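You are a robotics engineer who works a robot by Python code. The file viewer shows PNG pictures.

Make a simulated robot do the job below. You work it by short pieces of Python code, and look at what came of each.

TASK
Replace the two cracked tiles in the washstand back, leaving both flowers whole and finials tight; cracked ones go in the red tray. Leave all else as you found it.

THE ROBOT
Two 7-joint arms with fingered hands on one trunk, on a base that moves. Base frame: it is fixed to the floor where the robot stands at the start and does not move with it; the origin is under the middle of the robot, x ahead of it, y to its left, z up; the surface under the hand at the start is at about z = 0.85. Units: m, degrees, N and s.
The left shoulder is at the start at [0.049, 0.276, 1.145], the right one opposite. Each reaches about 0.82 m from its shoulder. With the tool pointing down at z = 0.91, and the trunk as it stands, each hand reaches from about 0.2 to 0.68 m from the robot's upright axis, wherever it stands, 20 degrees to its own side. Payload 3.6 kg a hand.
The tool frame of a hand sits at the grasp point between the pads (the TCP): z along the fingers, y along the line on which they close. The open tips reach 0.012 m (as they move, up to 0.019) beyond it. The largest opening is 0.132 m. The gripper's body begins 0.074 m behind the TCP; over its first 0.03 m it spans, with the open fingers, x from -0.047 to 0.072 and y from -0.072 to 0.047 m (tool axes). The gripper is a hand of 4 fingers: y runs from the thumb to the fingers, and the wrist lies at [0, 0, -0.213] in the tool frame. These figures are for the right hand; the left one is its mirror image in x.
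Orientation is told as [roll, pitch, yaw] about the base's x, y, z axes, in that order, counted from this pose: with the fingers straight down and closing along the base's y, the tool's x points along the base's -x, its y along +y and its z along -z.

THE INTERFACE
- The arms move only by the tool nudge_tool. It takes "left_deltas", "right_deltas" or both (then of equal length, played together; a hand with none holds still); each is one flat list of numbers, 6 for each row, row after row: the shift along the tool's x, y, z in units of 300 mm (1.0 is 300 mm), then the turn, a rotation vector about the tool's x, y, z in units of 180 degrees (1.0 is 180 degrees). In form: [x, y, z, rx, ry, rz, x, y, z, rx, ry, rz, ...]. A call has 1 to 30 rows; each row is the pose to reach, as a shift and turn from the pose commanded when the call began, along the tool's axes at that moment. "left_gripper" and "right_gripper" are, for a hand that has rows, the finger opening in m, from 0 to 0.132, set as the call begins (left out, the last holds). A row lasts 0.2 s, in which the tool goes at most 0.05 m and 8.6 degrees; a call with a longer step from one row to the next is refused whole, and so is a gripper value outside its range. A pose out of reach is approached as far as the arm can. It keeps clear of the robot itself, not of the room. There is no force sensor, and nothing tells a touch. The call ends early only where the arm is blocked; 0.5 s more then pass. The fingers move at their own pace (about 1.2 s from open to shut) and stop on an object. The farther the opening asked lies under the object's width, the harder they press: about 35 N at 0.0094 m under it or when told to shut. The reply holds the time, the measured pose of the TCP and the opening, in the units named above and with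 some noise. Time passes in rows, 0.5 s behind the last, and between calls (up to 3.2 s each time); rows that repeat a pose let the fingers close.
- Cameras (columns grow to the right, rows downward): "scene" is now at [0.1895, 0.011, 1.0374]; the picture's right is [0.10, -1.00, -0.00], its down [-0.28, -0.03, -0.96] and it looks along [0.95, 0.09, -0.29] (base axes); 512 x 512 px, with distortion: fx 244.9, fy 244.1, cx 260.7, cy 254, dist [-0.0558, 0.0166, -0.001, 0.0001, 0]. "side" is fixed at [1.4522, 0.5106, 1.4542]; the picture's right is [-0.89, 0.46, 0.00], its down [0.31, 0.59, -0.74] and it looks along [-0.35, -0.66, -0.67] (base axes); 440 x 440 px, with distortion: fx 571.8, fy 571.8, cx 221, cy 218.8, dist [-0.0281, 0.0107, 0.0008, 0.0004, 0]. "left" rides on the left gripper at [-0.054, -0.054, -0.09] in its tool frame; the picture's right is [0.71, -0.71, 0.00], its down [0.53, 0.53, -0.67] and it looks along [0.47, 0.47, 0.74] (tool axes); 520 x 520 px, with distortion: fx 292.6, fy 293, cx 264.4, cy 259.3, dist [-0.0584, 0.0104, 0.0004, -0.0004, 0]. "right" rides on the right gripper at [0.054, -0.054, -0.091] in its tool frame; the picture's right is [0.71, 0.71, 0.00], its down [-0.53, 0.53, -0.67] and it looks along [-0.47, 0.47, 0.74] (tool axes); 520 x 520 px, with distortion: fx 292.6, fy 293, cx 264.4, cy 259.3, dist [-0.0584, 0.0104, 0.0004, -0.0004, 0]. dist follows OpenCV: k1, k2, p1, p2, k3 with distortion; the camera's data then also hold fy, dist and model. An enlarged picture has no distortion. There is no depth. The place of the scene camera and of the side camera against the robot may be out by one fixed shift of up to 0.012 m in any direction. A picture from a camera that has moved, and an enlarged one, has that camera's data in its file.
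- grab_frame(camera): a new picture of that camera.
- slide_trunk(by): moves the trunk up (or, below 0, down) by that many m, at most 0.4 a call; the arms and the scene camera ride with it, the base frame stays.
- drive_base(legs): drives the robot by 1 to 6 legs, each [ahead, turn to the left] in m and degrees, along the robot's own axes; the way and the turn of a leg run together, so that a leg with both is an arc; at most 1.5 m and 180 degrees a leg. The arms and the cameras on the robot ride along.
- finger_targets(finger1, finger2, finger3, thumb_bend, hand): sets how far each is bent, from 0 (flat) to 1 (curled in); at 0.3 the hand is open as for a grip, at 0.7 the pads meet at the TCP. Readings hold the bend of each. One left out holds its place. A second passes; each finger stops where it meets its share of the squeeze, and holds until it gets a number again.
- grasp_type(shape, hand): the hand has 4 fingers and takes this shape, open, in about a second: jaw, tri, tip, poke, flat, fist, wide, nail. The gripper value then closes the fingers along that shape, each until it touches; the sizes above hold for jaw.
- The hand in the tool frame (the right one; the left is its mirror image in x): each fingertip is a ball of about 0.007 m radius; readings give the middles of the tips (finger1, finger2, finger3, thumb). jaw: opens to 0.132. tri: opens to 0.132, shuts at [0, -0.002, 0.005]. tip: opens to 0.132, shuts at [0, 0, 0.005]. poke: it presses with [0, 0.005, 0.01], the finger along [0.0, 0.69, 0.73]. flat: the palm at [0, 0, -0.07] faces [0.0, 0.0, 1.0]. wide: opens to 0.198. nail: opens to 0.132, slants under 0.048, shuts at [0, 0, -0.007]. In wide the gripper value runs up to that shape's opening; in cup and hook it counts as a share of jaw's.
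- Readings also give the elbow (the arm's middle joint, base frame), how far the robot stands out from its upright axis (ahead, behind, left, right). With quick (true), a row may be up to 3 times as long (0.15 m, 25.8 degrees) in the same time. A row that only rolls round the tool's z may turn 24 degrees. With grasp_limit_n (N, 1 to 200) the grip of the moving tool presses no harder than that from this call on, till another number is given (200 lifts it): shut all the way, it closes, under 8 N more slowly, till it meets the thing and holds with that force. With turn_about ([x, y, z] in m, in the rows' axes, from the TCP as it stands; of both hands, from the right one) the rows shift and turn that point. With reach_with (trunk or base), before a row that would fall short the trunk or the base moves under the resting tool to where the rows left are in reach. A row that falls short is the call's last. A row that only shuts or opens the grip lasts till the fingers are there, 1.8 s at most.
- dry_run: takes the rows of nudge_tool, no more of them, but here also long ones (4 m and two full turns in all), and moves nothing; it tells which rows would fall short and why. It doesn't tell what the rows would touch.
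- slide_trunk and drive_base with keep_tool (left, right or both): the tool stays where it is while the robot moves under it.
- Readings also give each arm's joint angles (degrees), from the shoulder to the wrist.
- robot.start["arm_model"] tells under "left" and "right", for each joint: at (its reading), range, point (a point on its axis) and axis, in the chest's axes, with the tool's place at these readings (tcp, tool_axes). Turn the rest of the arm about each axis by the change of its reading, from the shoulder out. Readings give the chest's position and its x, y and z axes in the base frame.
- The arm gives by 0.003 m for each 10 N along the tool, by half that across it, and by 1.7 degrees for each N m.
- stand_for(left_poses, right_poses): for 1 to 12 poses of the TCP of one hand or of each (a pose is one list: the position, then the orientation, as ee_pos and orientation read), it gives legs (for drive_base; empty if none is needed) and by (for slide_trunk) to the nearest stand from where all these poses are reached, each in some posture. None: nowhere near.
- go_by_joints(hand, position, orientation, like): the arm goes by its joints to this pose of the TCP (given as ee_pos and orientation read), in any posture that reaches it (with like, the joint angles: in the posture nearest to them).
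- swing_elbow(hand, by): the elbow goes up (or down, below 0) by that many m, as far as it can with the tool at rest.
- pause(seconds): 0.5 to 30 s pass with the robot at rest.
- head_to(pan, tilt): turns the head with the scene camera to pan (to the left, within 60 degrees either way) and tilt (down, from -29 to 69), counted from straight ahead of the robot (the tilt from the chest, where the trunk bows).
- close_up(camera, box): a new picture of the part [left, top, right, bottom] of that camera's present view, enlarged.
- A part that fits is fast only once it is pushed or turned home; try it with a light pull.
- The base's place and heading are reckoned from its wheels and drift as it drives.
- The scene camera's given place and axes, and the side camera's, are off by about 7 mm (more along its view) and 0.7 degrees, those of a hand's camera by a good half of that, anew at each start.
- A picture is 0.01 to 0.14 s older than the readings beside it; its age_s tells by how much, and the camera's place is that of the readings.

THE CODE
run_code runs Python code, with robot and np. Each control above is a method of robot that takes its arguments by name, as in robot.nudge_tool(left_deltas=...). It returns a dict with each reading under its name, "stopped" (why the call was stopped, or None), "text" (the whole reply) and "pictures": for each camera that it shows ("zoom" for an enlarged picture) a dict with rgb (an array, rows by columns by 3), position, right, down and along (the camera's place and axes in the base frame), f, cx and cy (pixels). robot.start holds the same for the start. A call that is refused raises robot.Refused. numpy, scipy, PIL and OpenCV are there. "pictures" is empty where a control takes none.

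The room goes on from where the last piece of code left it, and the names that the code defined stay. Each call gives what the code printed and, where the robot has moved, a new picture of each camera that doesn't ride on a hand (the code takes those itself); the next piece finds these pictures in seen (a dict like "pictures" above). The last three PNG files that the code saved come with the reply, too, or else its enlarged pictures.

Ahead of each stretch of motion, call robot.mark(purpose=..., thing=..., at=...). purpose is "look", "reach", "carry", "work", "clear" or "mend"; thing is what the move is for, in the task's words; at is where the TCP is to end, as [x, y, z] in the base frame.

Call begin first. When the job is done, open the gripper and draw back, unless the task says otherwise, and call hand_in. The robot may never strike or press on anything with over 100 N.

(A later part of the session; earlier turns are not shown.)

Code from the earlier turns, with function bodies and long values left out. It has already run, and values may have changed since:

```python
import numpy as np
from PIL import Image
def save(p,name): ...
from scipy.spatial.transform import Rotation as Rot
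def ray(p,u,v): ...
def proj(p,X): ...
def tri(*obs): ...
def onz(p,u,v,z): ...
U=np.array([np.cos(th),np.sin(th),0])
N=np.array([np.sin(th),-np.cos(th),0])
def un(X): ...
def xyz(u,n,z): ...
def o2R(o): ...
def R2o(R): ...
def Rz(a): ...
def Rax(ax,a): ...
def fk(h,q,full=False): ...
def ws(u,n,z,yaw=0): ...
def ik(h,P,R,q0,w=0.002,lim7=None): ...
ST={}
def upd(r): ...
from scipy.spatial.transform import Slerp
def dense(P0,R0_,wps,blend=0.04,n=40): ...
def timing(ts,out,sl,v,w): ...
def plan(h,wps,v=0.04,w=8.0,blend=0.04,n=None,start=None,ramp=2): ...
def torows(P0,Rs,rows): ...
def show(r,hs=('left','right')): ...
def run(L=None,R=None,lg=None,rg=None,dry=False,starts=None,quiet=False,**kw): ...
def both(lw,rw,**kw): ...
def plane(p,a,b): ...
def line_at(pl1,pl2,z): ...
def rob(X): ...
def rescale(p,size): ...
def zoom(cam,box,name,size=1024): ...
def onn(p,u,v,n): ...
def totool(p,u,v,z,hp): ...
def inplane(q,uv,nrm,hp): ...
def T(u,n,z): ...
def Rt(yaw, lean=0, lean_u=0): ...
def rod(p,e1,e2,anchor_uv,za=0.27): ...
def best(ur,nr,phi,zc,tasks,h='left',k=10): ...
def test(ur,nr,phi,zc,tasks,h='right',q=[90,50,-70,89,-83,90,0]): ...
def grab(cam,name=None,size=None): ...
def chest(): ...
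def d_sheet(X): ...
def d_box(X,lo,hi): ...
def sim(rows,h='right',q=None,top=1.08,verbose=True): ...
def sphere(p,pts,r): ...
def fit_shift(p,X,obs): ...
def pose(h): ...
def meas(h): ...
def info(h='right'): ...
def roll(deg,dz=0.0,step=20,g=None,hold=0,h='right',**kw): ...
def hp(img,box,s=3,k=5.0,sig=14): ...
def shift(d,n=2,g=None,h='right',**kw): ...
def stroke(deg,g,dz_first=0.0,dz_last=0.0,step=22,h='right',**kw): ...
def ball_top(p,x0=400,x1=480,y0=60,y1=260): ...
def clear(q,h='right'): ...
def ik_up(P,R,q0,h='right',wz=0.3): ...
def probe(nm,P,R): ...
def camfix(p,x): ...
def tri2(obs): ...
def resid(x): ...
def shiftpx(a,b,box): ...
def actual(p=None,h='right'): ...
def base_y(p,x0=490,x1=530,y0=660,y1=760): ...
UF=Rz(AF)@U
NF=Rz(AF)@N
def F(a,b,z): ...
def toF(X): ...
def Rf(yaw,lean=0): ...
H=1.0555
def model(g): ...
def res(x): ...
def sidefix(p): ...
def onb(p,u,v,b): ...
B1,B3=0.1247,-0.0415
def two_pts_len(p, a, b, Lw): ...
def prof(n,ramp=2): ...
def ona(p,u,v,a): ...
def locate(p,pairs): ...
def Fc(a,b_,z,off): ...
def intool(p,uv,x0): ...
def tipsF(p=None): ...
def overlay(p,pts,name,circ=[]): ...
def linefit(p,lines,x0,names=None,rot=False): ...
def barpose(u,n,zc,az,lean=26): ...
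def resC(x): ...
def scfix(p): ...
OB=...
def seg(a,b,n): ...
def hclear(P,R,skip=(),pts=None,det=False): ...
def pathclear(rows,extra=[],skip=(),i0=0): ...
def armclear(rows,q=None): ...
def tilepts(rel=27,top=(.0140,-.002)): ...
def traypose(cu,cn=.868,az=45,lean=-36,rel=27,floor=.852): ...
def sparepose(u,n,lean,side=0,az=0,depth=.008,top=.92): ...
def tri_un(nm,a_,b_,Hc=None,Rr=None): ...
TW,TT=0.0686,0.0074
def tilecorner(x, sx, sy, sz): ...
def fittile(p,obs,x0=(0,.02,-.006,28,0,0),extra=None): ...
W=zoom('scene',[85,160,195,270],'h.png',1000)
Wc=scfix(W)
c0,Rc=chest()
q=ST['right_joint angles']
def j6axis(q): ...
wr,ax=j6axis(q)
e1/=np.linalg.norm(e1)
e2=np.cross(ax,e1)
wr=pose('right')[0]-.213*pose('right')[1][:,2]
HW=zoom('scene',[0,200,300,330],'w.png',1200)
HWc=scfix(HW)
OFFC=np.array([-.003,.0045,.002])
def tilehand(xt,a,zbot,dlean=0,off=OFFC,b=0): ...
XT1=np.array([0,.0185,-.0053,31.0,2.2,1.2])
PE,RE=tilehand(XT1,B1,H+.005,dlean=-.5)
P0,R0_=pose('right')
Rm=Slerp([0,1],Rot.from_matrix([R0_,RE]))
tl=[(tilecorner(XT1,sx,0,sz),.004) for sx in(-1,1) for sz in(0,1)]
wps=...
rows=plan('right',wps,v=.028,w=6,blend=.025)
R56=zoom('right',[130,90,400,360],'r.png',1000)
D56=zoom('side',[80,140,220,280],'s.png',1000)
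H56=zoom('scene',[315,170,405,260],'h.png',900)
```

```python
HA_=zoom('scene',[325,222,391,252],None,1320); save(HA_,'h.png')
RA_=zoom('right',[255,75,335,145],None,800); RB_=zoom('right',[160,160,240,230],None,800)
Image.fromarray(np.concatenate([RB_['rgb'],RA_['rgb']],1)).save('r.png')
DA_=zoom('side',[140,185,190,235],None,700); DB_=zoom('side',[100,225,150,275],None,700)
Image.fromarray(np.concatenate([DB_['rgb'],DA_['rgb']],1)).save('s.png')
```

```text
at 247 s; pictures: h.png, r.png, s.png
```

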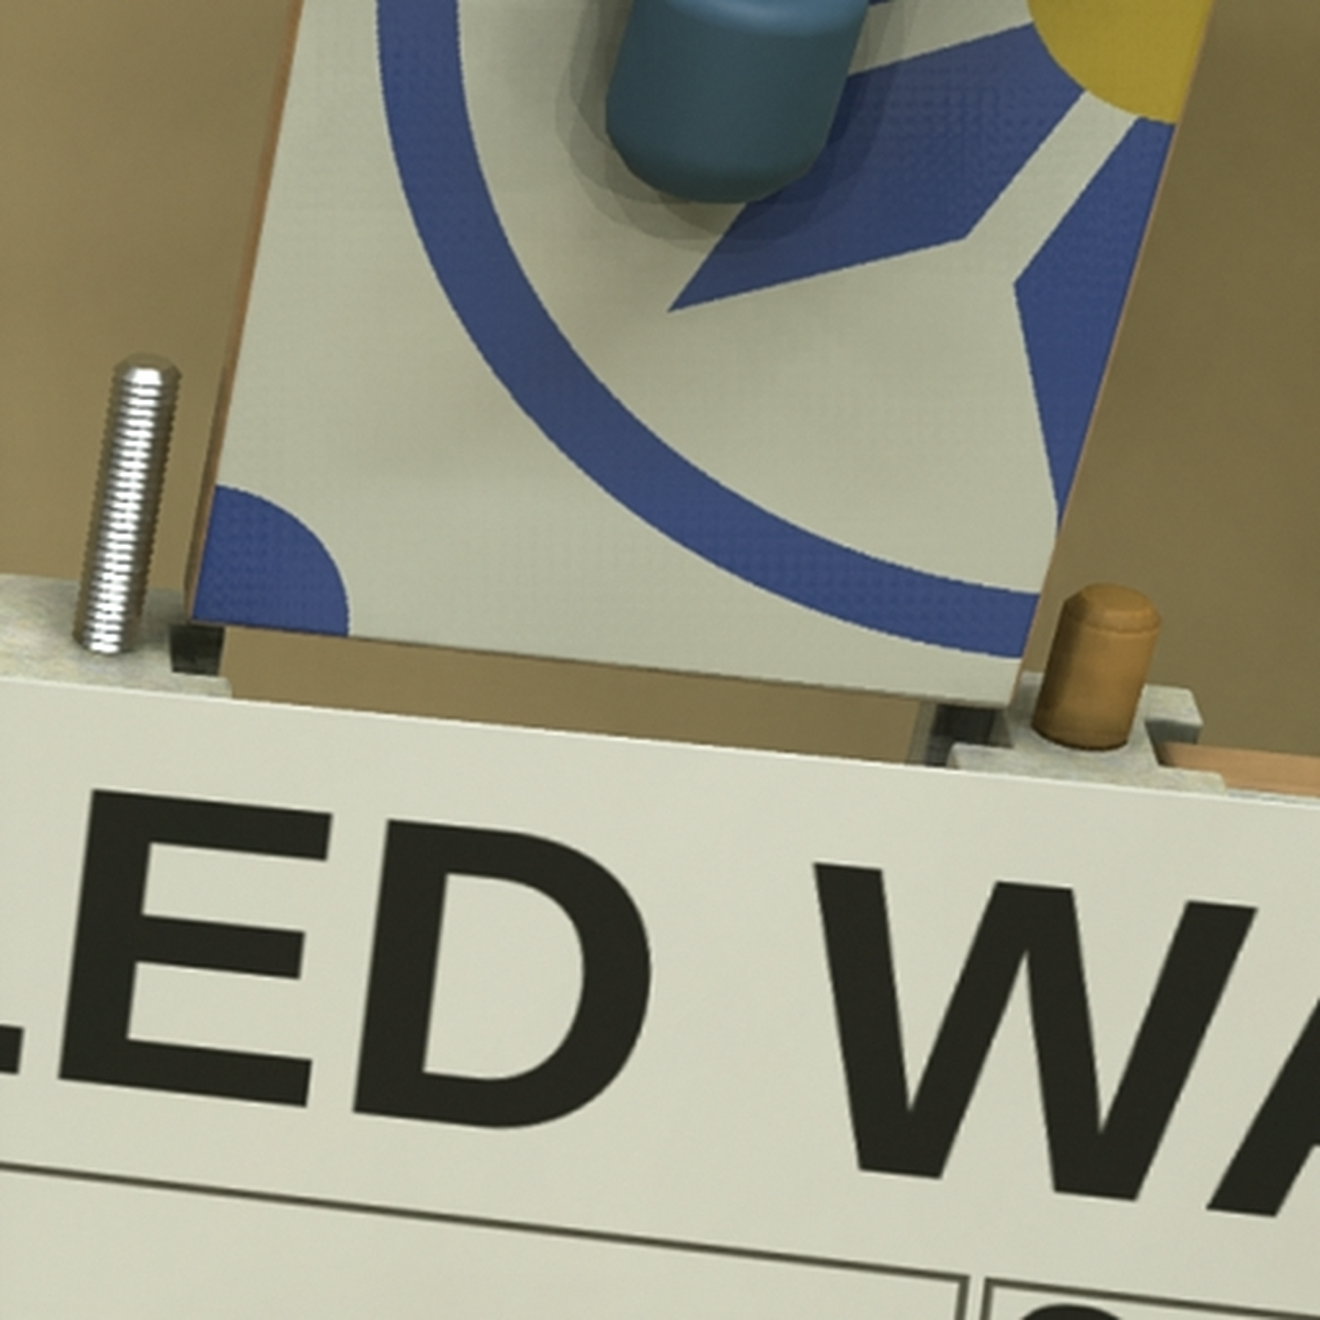

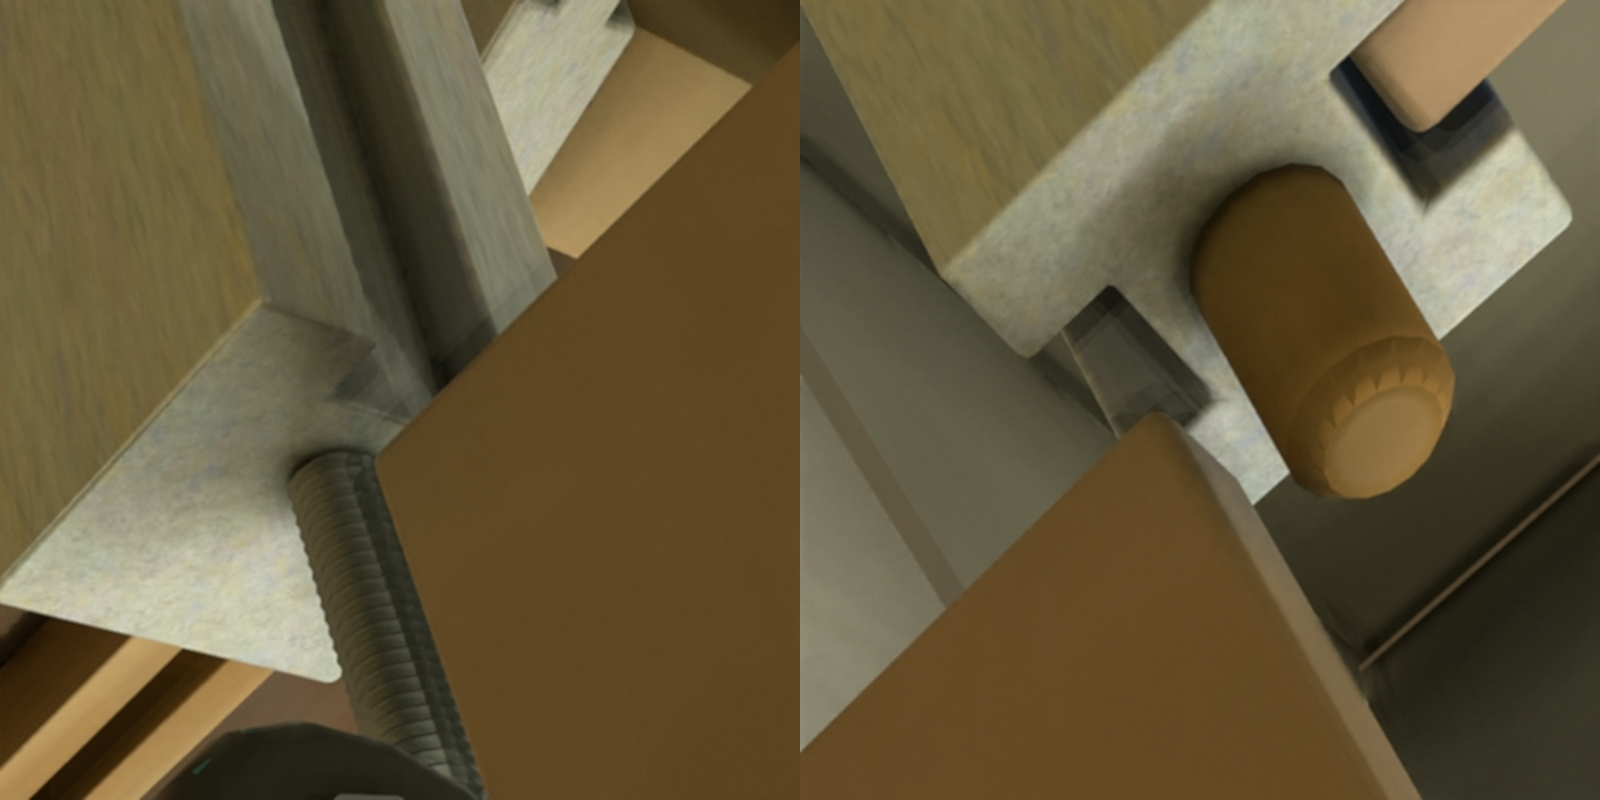

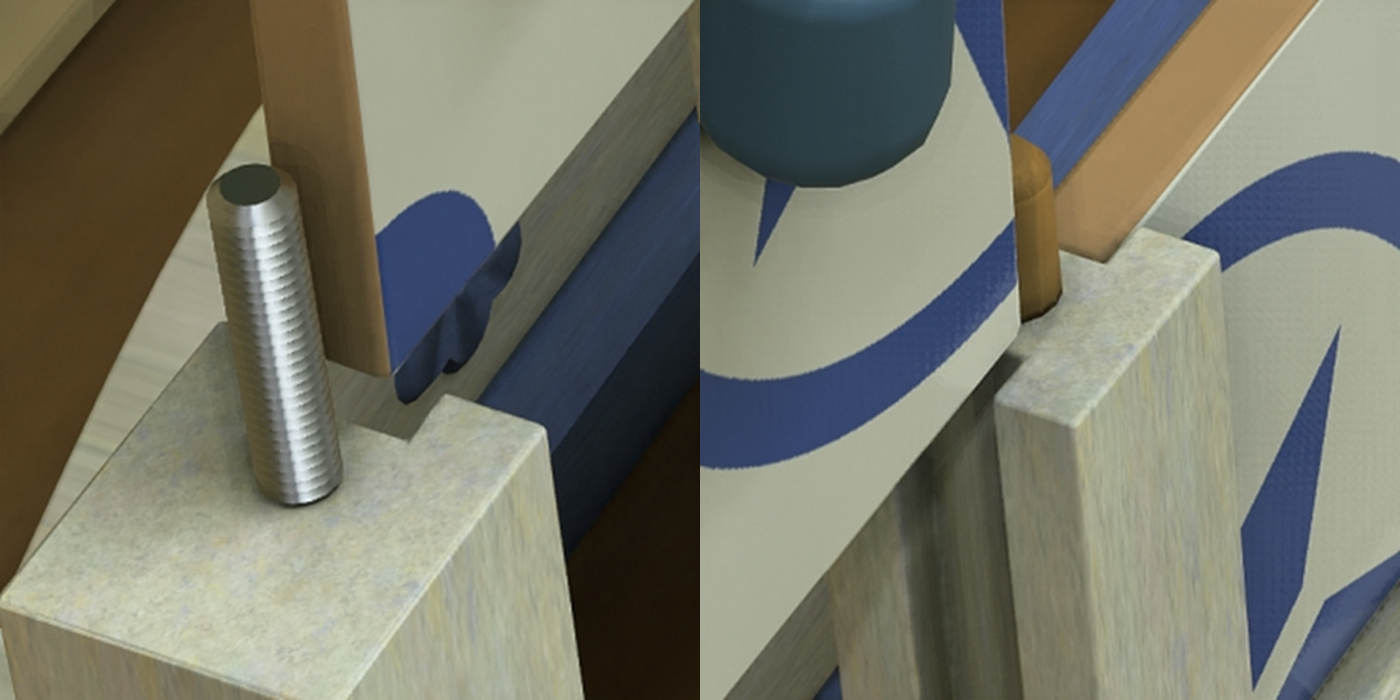

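```python
def tf(*o):
    X,e=tri(*o); return toF(X),max(e)
Hc=scfix(HA_); Dl=sidefix(DB_); Dr=sidefix(DA_)
tl_,e1=tf((Hc,192,622),(Dl,391,376)); gl_,e2=tf((Hc,171,672),(Dl,411,440))
tr_,e3=tf((Hc,1012,707),(Dr,320,325)); gr_,e4=tf((Hc,1012,750),(Dr,324,360))
print('left tile',tl_.round(4),'groove',gl_.round(4),'d mm',((tl_-gl_)*1000).round(1),e1,e2)
print('right tile',tr_.round(4),'groove',gr_.round(4),'d mm',((tr_-gr_)*1000).round(1),e3,e4)
print('tile w',tl_[0]-tr_[0],'groove w',gl_[0]-gr_[0])
tl2,_=tf((scfix(H56),257,281),(sidefix(D56),299,404)); tr2,_=tf((scfix(H56),706,314),(sidefix(D56),572,103)); print('top front',tl2.round(4),tr2.round(4))
for nm,p_,uv,z_ in[('post gr back',RB_,(330,398),H),('tile BL',RB_,(376,462),H+tl_[2]-gl_[2]),('munt gr back',RA_,(312,286),H),('munt gr front',RA_,(412,402),H),('tile BR',RA_,(360,410),H+tr_[2]-gr_[2])]:
    print(nm,toF(onz(p_,*uv,z_)).round(4))
```

```text
left tile [ 0.1596 -0.0039  1.0609] groove [ 0.1608 -0.0056  1.0566] d mm [-1.2  1.7  4.3] 0.0001 0.0001
right tile [ 0.0908 -0.0046  1.0607] groove [ 0.0897 -0.004   1.0563] d mm [ 1.1 -0.6  4.4] 0.0003 0.0003
tile w 0.06883642653279849 groove w 0.07111213504976843
top front [ 0.1598 -0.0067  1.1298] [ 0.0911 -0.0072  1.1293]
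post gr back [0.1632 0.0007 1.0555]
tile BL [ 0.1628 -0.001   1.0598]
munt gr back [0.0915 0.0023 1.0555]
munt gr front [ 0.092  -0.007   1.0555]
tile BR [ 0.0929 -0.0008  1.0599]
at 247 s; pictures: none, as the robot has not moved
```

```python
P,R=pose('right'); Xb=P+R@tilecorner(XT1,0,0,1)
Q=Rz(1.9)@Rax(UF,1.0)
Pn=Xb+Q@(P-Xb)+.0004*NF; Rn=Q@R
print(toF(Pn)-toF(P))
r=run(R=[(Pn+[0,0,-.0008],Rn),(Pn+[0,0,-.002],Rn),(Pn+[0,0,-.0045],Rn),(Pn+[0,0,-.0075],Rn),(Pn+[0,0,-.0105],Rn)],quiet=True); info()
R57=zoom('right',[130,90,400,360],'r.png',1000)
D57=zoom('side',[80,140,220,280],'s.png',1000)
H57=zoom('scene',[315,170,405,260],'h.png',900)
```

```text
[ 0.0005  0.0013 -0.0002]
 cmd [1.1136 0.7878 1.1024] meas-cmd [-0.0027 -0.0001  0.001 ] cam in cmd tool [ 0.0552 -0.0553 -0.0891] along [-0.4758  0.4709  0.7429] right [0.7046 0.7095 0.0014]
 tips [[0.0979, -0.0005, -0.0116], [-0.0004, 0.0176, 0.0087], [-0.0967, -0.0009, -0.0108], [0.0006, 0.0051, -0.0033]] open 0.0835 j [55.5, 69.2, -63.1, 74.2, -64.9, 93.3, 56.0]
at 249 s; pictures: scene, side, r.png, s.png, h.png
```

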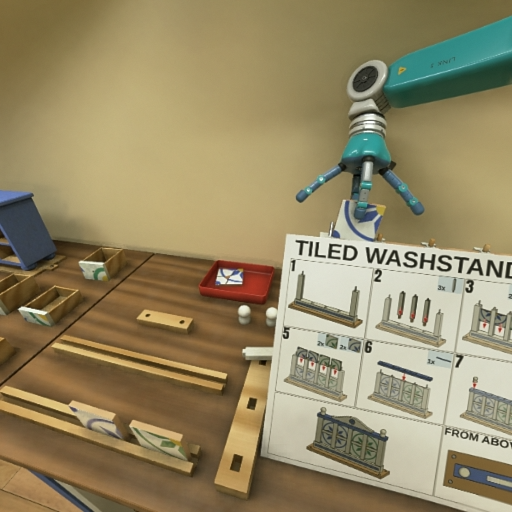

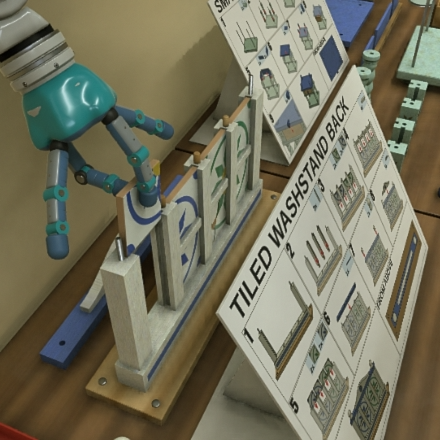

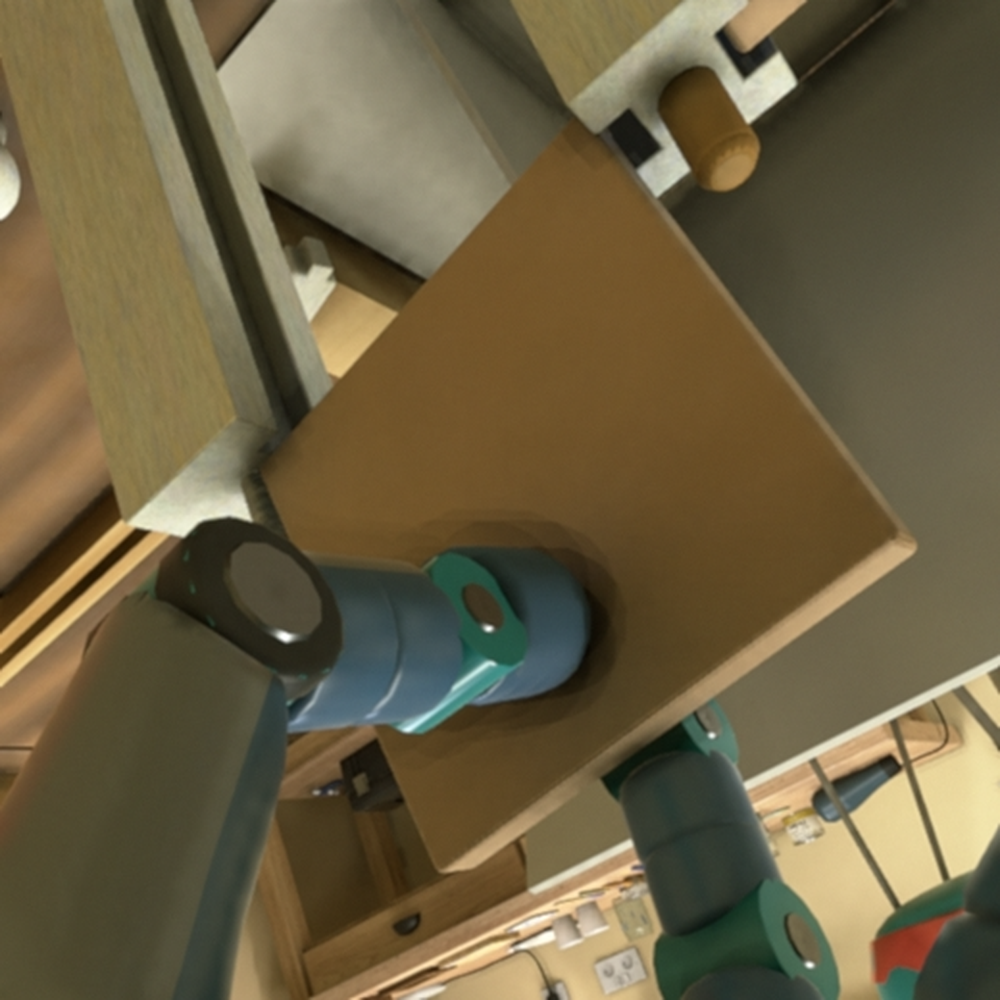

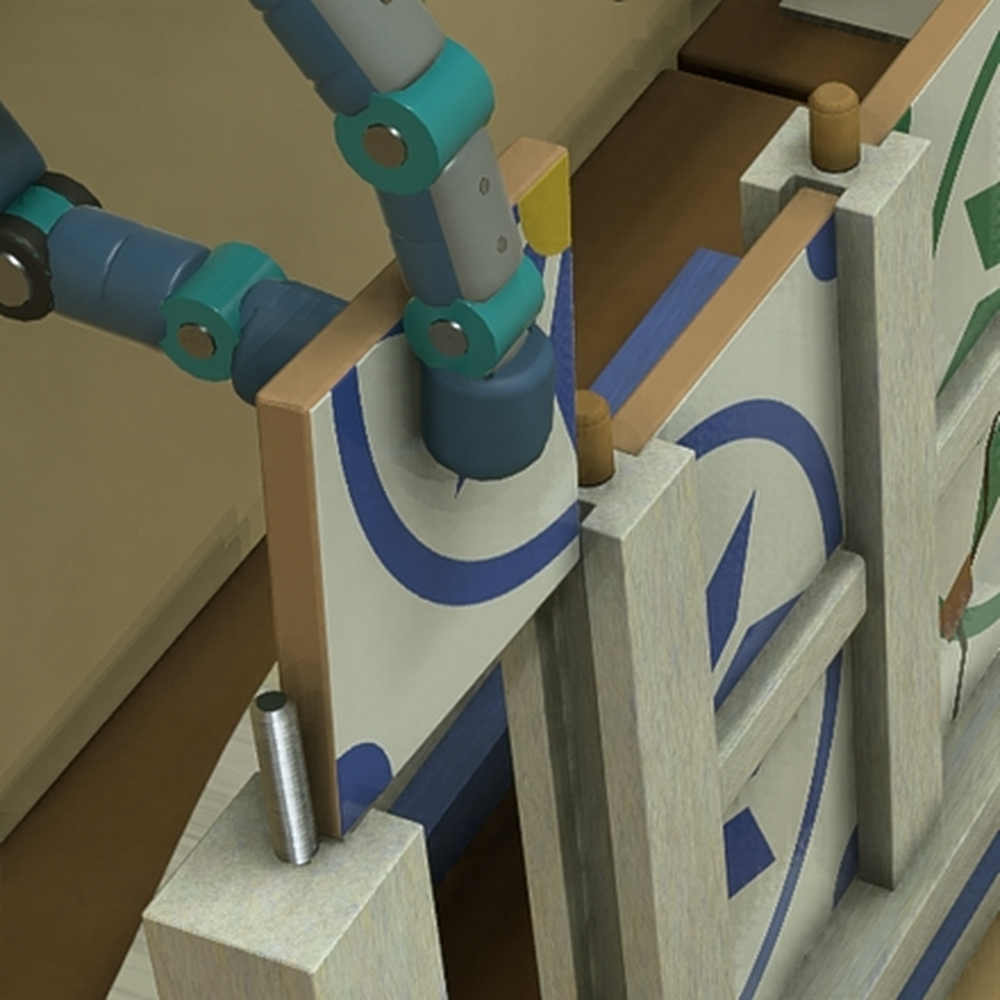

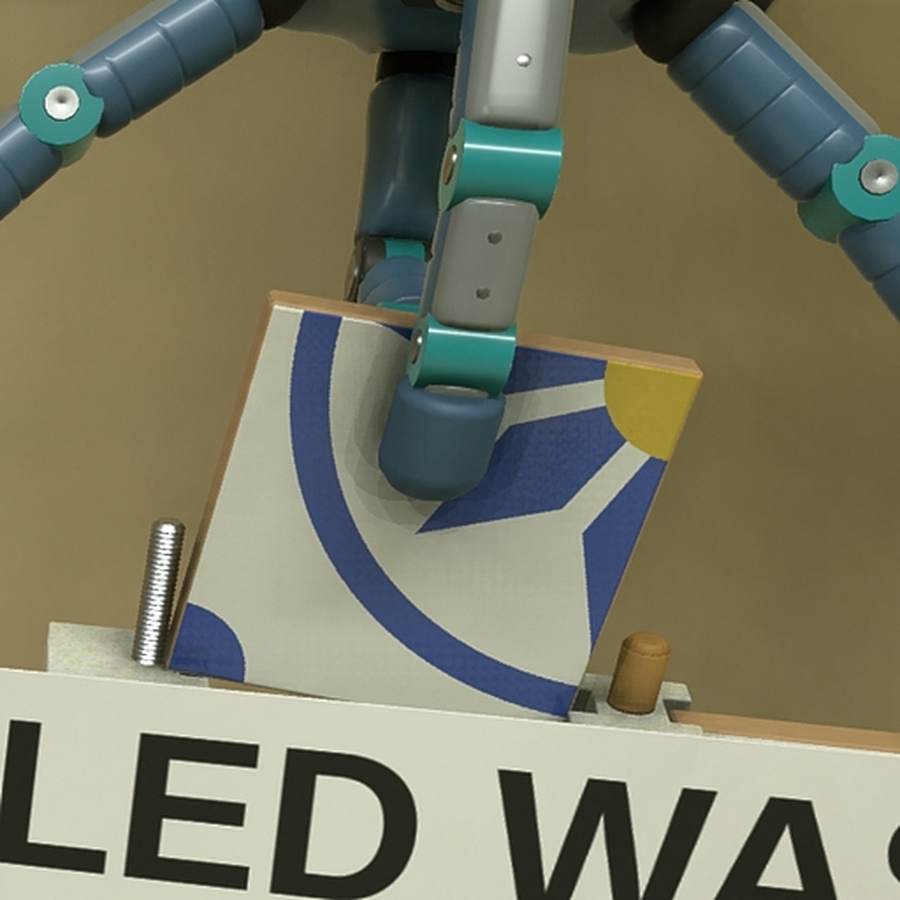

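```python
HA2=zoom('scene',[325,192,391,258],'h.png',1320); Hc=scfix(HA2)
DB2=zoom('side',[100,225,150,275],None,700); DA2=zoom('side',[140,185,190,235],None,700)
Image.fromarray(np.concatenate([DB2['rgb'],DA2['rgb']],1)).save('s.png')
tl3,_=tf((scfix(H57),273,306),(sidefix(D57),309,411)); tr3,_=tf((scfix(H57),702,376),(sidefix(D57),568,152)); bl3,_=tf((scfix(H57),169,668),(sidefix(D57),342,840))
print(tl3.round(4),tr3.round(4),bl3.round(4),'br',(bl3+tr3-tl3).round(4))
print('in-plane',np.degrees(np.arctan2(tl3[2]-tr3[2],tl3[0]-tr3[0])),np.degrees(np.arctan2(bl3[0]-tl3[0],tl3[2]-bl3[2])))
x=fittile(R57,[((1,-1,0),(897,531)),((1,1,0),(917,547)),((-1,-1,1),(261,468)),((-1,-1,0),(437,870))])
x=fittile(R56,[((1,-1,0),(863,552)),((1,1,0),(883,567)),((1,-1,1),(594,87)),((-1,-1,1),(255,419)),((-1,-1,0),(398,832))])
for p_ in (R56,R57):
    Pa,Ra=actual(p_); Pc_,Rc_=p_['hand']; print('act-cmd',(toF(Pa)-toF(Pc_)).round(4),'rot',np.degrees([UF,NF,[0,0,1]]@Rot.from_matrix(Ra@Rc_.T).as_rotvec()).round(2))
```

```text
[ 0.1562 -0.0054  1.1255] [ 0.088  -0.0041  1.1183] [ 0.1632 -0.0054  1.0575] br [ 0.095  -0.004   1.0503]
in-plane 6.0705842492713655 5.90268216435651
tile in tool [ 3.4 21.3 -7.2] angles [31.54 -3.79 -1.23] res 1.6
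tile in tool [-0.4 19.2 -4.4] angles [32.48  1.6   1.36] res 2.7
act-cmd [-0.0017 -0.0001  0.0022] rot [-0.07  0.4  -0.19]
act-cmd [-0.001   0.0003 -0.0015] rot [-0.02  0.18 -0.07]
at 249 s; pictures: h.png, s.png
```

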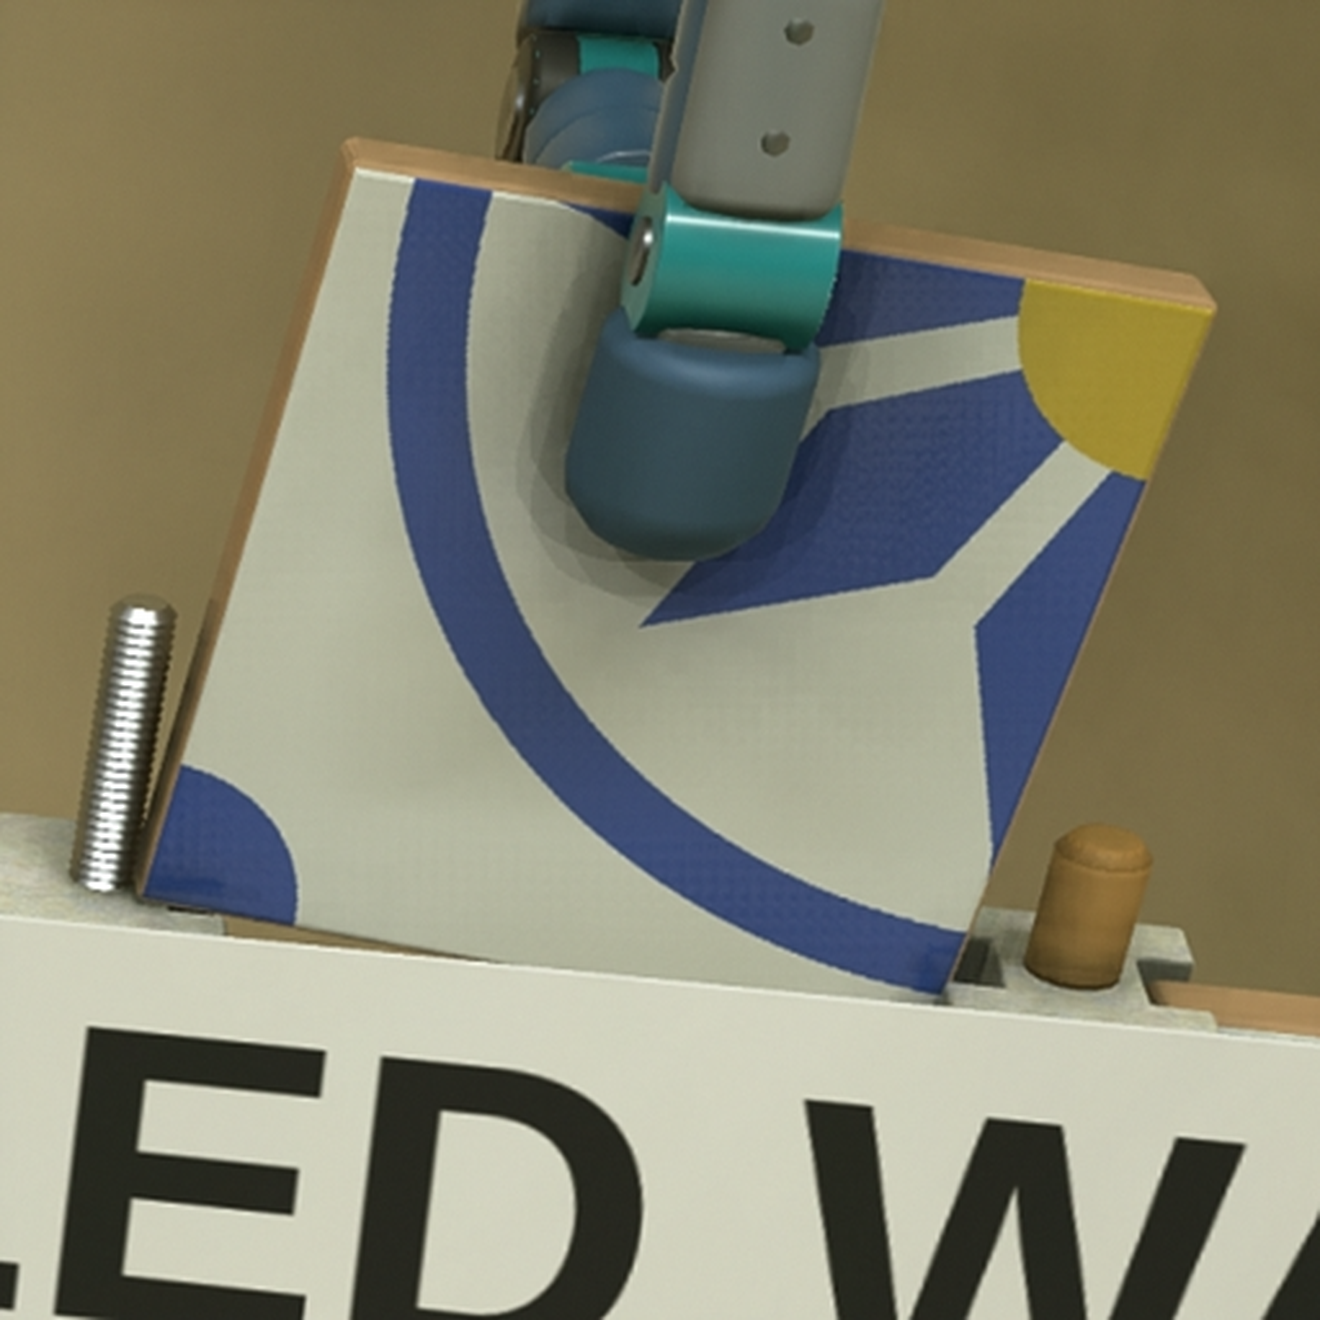

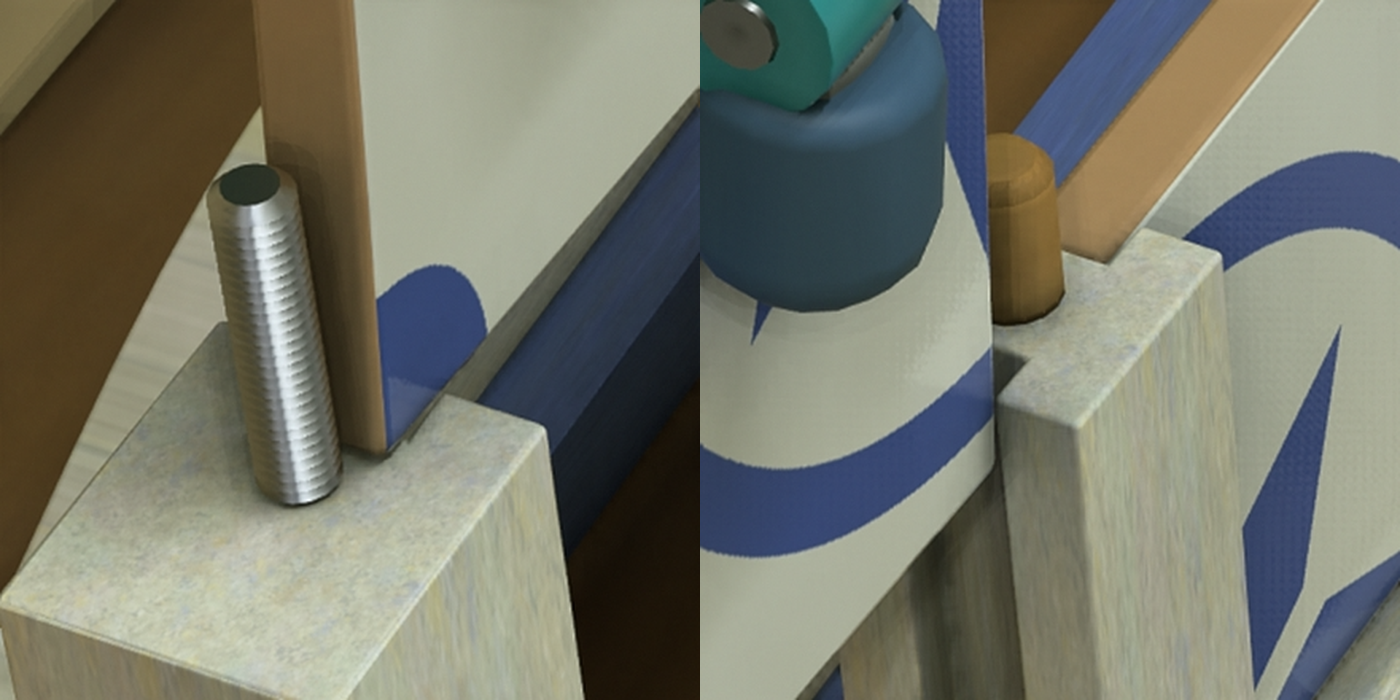

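```python
robot.mark(purpose='mend',thing='blue spare tile, line it up with the grooves',at=[float(x) for x in pose('right')[0]])
P,R=pose('right'); Xl=F(.1632,-.002,1.0575)
def turn_at(P,R,X,axis,deg):
    Q=Rot.from_rotvec(np.array(axis)/np.linalg.norm(axis)*np.radians(deg)).as_matrix(); return X+Q@(P-X),Q@R
# which sign raises the right corner?
Xr=F(.095,-.002,1.0503); sg=1 if turn_at(Xr,R,Xl,NF,3)[0][2]>Xr[2] else -1
P2,R2=turn_at(P,R,Xl,NF,sg*3.2); d=np.array([0,0,.0015])+.0011*NF
P1,R1=turn_at(P,R,Xl,NF,sg*1.0)
rows=[(P+d,R),(P1+d-.001*UF,R1),(P2+d-.0035*UF,R2)]
print([toF(p_).round(4).tolist() for p_,_ in rows])
r=run(R=rows,quiet=True); info()
def corners(hbox=[325,192,391,258]):
    Hh=zoom('scene',hbox,'h.png',1320); Db=zoom('side',[100,225,150,275],None,700); Da=zoom('side',[140,185,190,235],None,700)
    Image.fromarray(np.concatenate([Db['rgb'],Da['rgb']],1)).save('s.png'); return scfix(Hh),sidefix(Db),sidefix(Da)
Hc,Dl,Dr=corners()
R58=zoom('right',[130,90,400,360],'r.png',1000)
```

```text
[[0.1287, 0.0106, 1.1039], [0.1285, 0.0106, 1.1045], [0.1278, 0.0106, 1.1058]]
 cmd [1.1127 0.7889 1.1058] meas-cmd [-0.0021  0.0006  0.0017] cam in cmd tool [ 0.0551 -0.0545 -0.0909] along [-0.4761  0.4674  0.7448] right [0.7058 0.7085 0.0065]
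 tips [[0.0979, -0.0005, -0.0116], [-0.0004, 0.0176, 0.0087], [-0.0967, -0.0009, -0.0108], [0.0006, 0.0051, -0.0033]] open 0.0835 j [57.1, 68.4, -64.2, 73.6, -65.9, 95.4, 58.1]
at 250 s; pictures: scene, side, h.png, s.png, r.png
```

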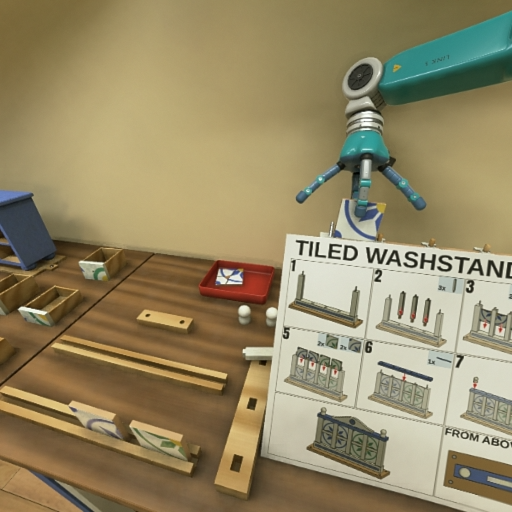

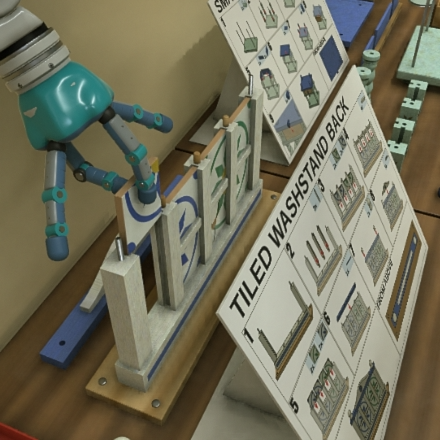

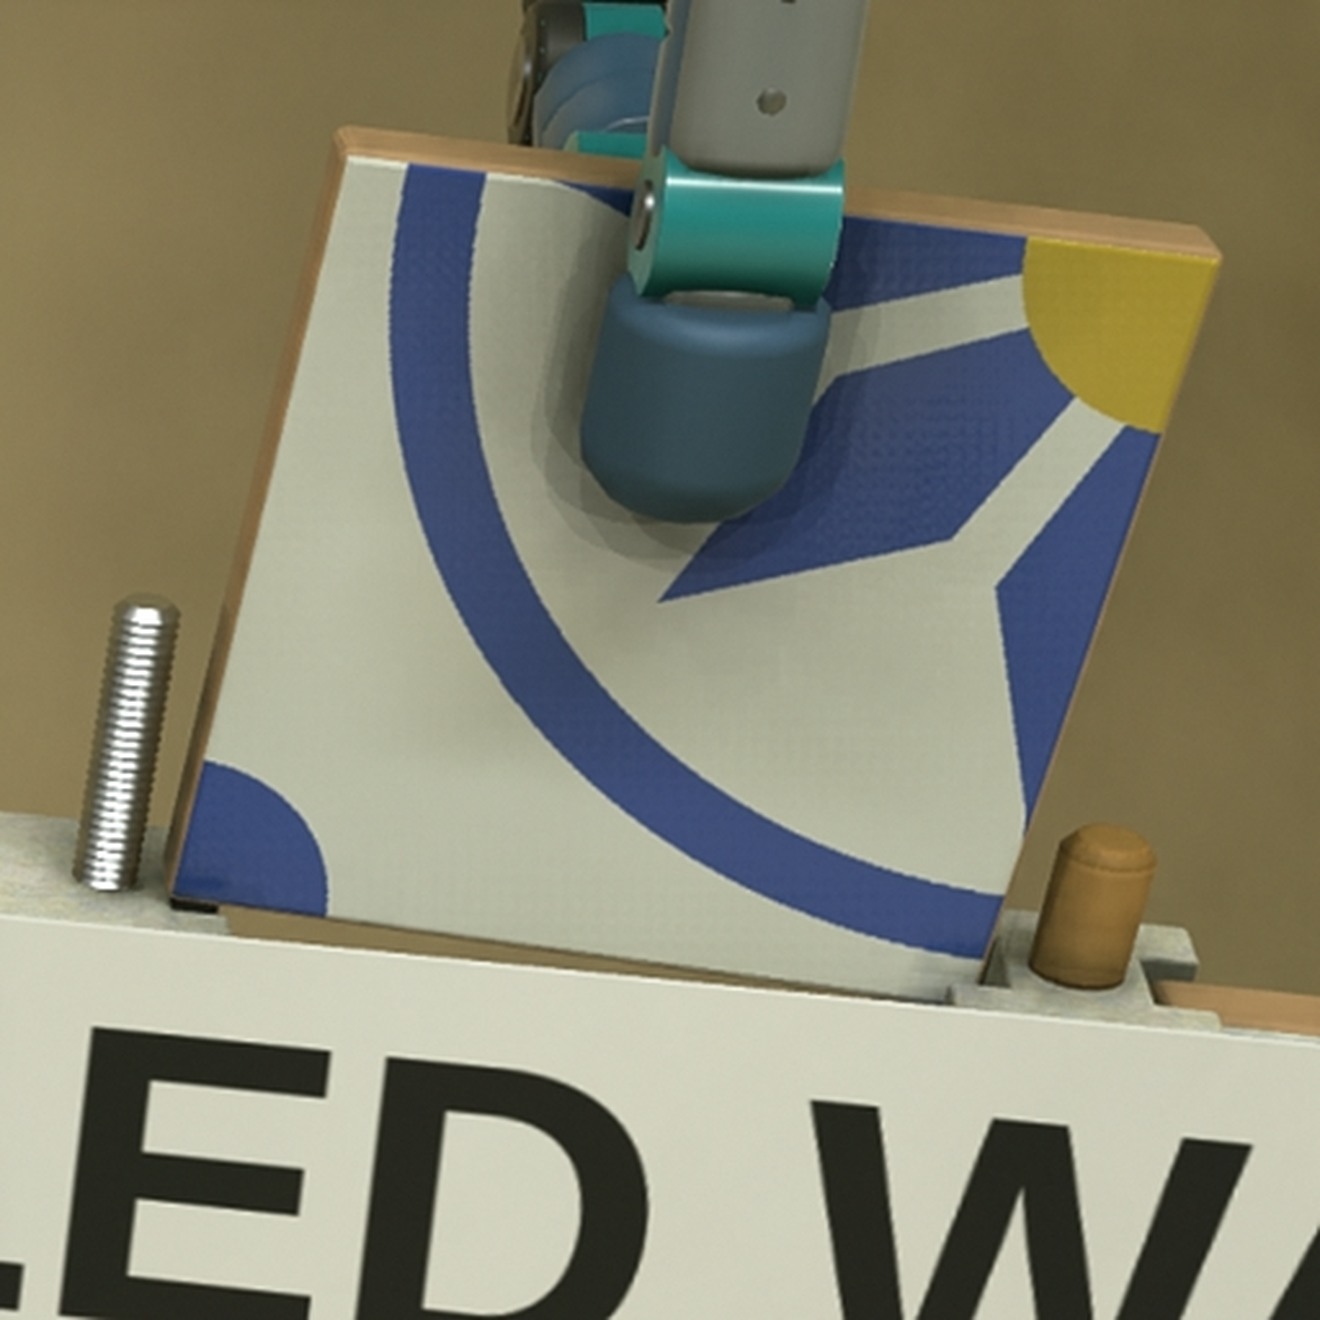

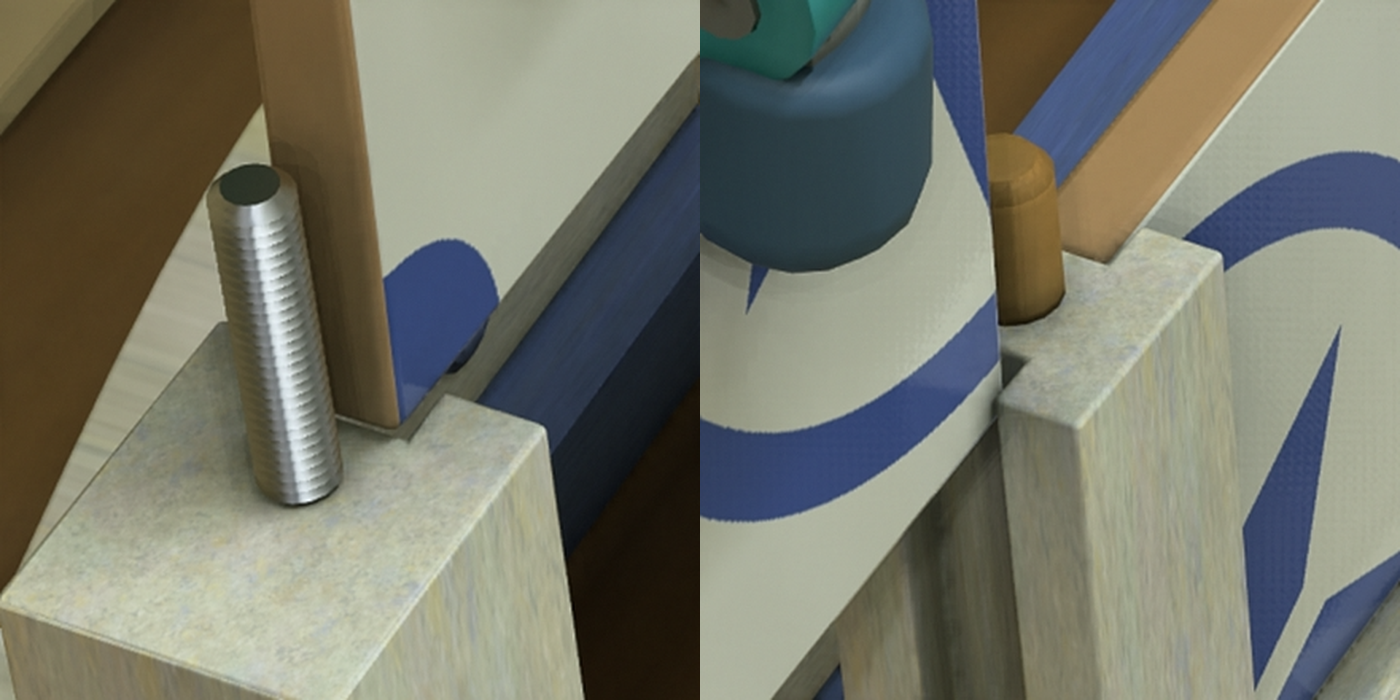

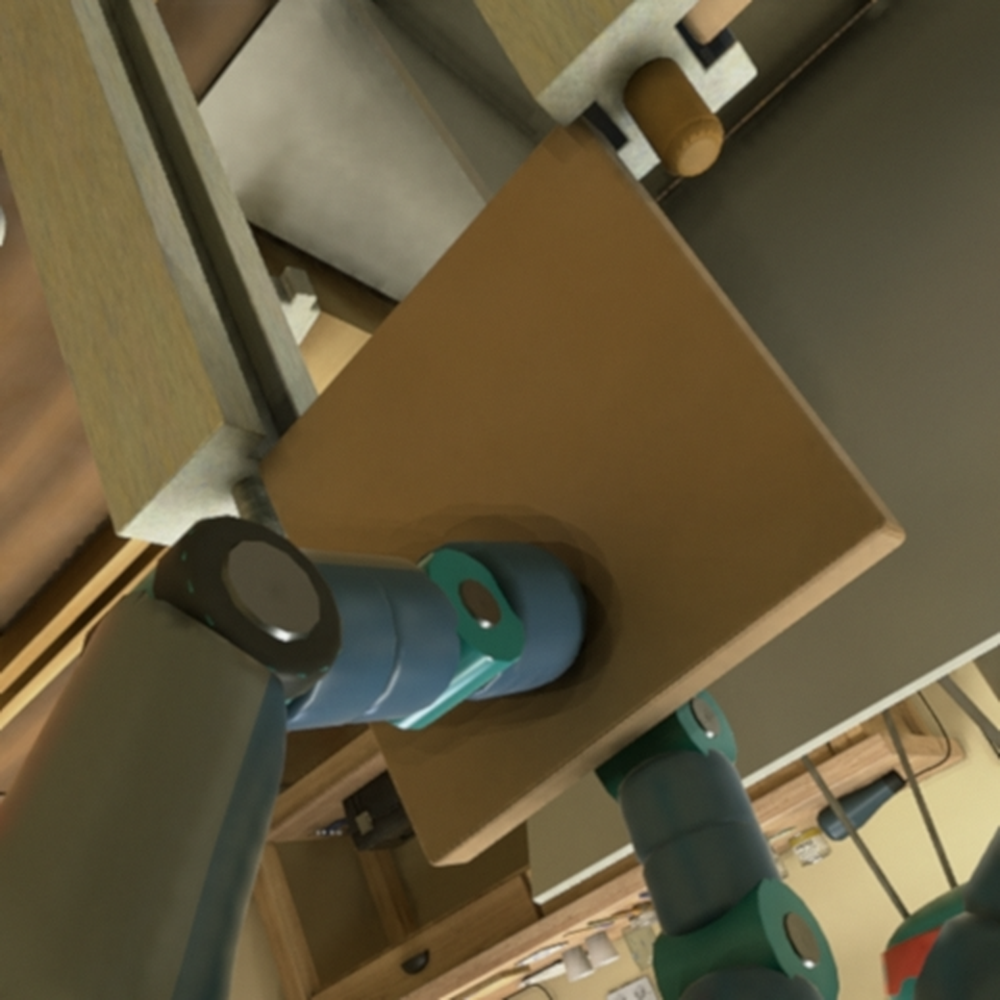

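```python
a_,_=tf((Hc,172,897),(Dl,400,427)); g_,_=tf((Hc,170,909),(Dl,411,440)); print(((a_-g_)*1000).round(1))
robot.mark(purpose='carry',thing='blue spare tile, into the lower place of bay 1',at=[float(x) for x in F(.127,.012,.955)])
P,R=pose('right'); Xr=F(.092,-.001,1.054)
P1,R1=turn_at(P,R,Xr,NF,sg*1.0); P2,R2=turn_at(P,R,Xr,NF,sg*2.0); d=-.0014*UF
rows=[(P+d,R),(P+d,R),(P1+d+[0,0,-.001],R1),(P2+d+[0,0,-.003],R2),(P2+d+[0,0,-.005],R2)]
r=run(R=rows,quiet=True); info()
Hc,Dl,Dr=corners()
R59=zoom('right',[130,90,400,360],'r.png',1000)
```

```text
[-0.1  0.8  0.8]
 cmd [1.1131 0.7889 1.0995] meas-cmd [-0.0029  0.0016  0.0008] cam in cmd tool [ 0.0566 -0.0532 -0.0922] along [-0.4769  0.4682  0.7439] right [0.7058 0.7084 0.0068]
 tips [[0.0979, -0.0005, -0.0116], [-0.0004, 0.0176, 0.0087], [-0.0967, -0.0009, -0.0108], [0.0006, 0.0051, -0.0033]] open 0.0835 j [57.5, 67.4, -65.0, 72.5, -66.9, 96.2, 58.7]
at 251 s; pictures: scene, side, h.png, s.png, r.png
```

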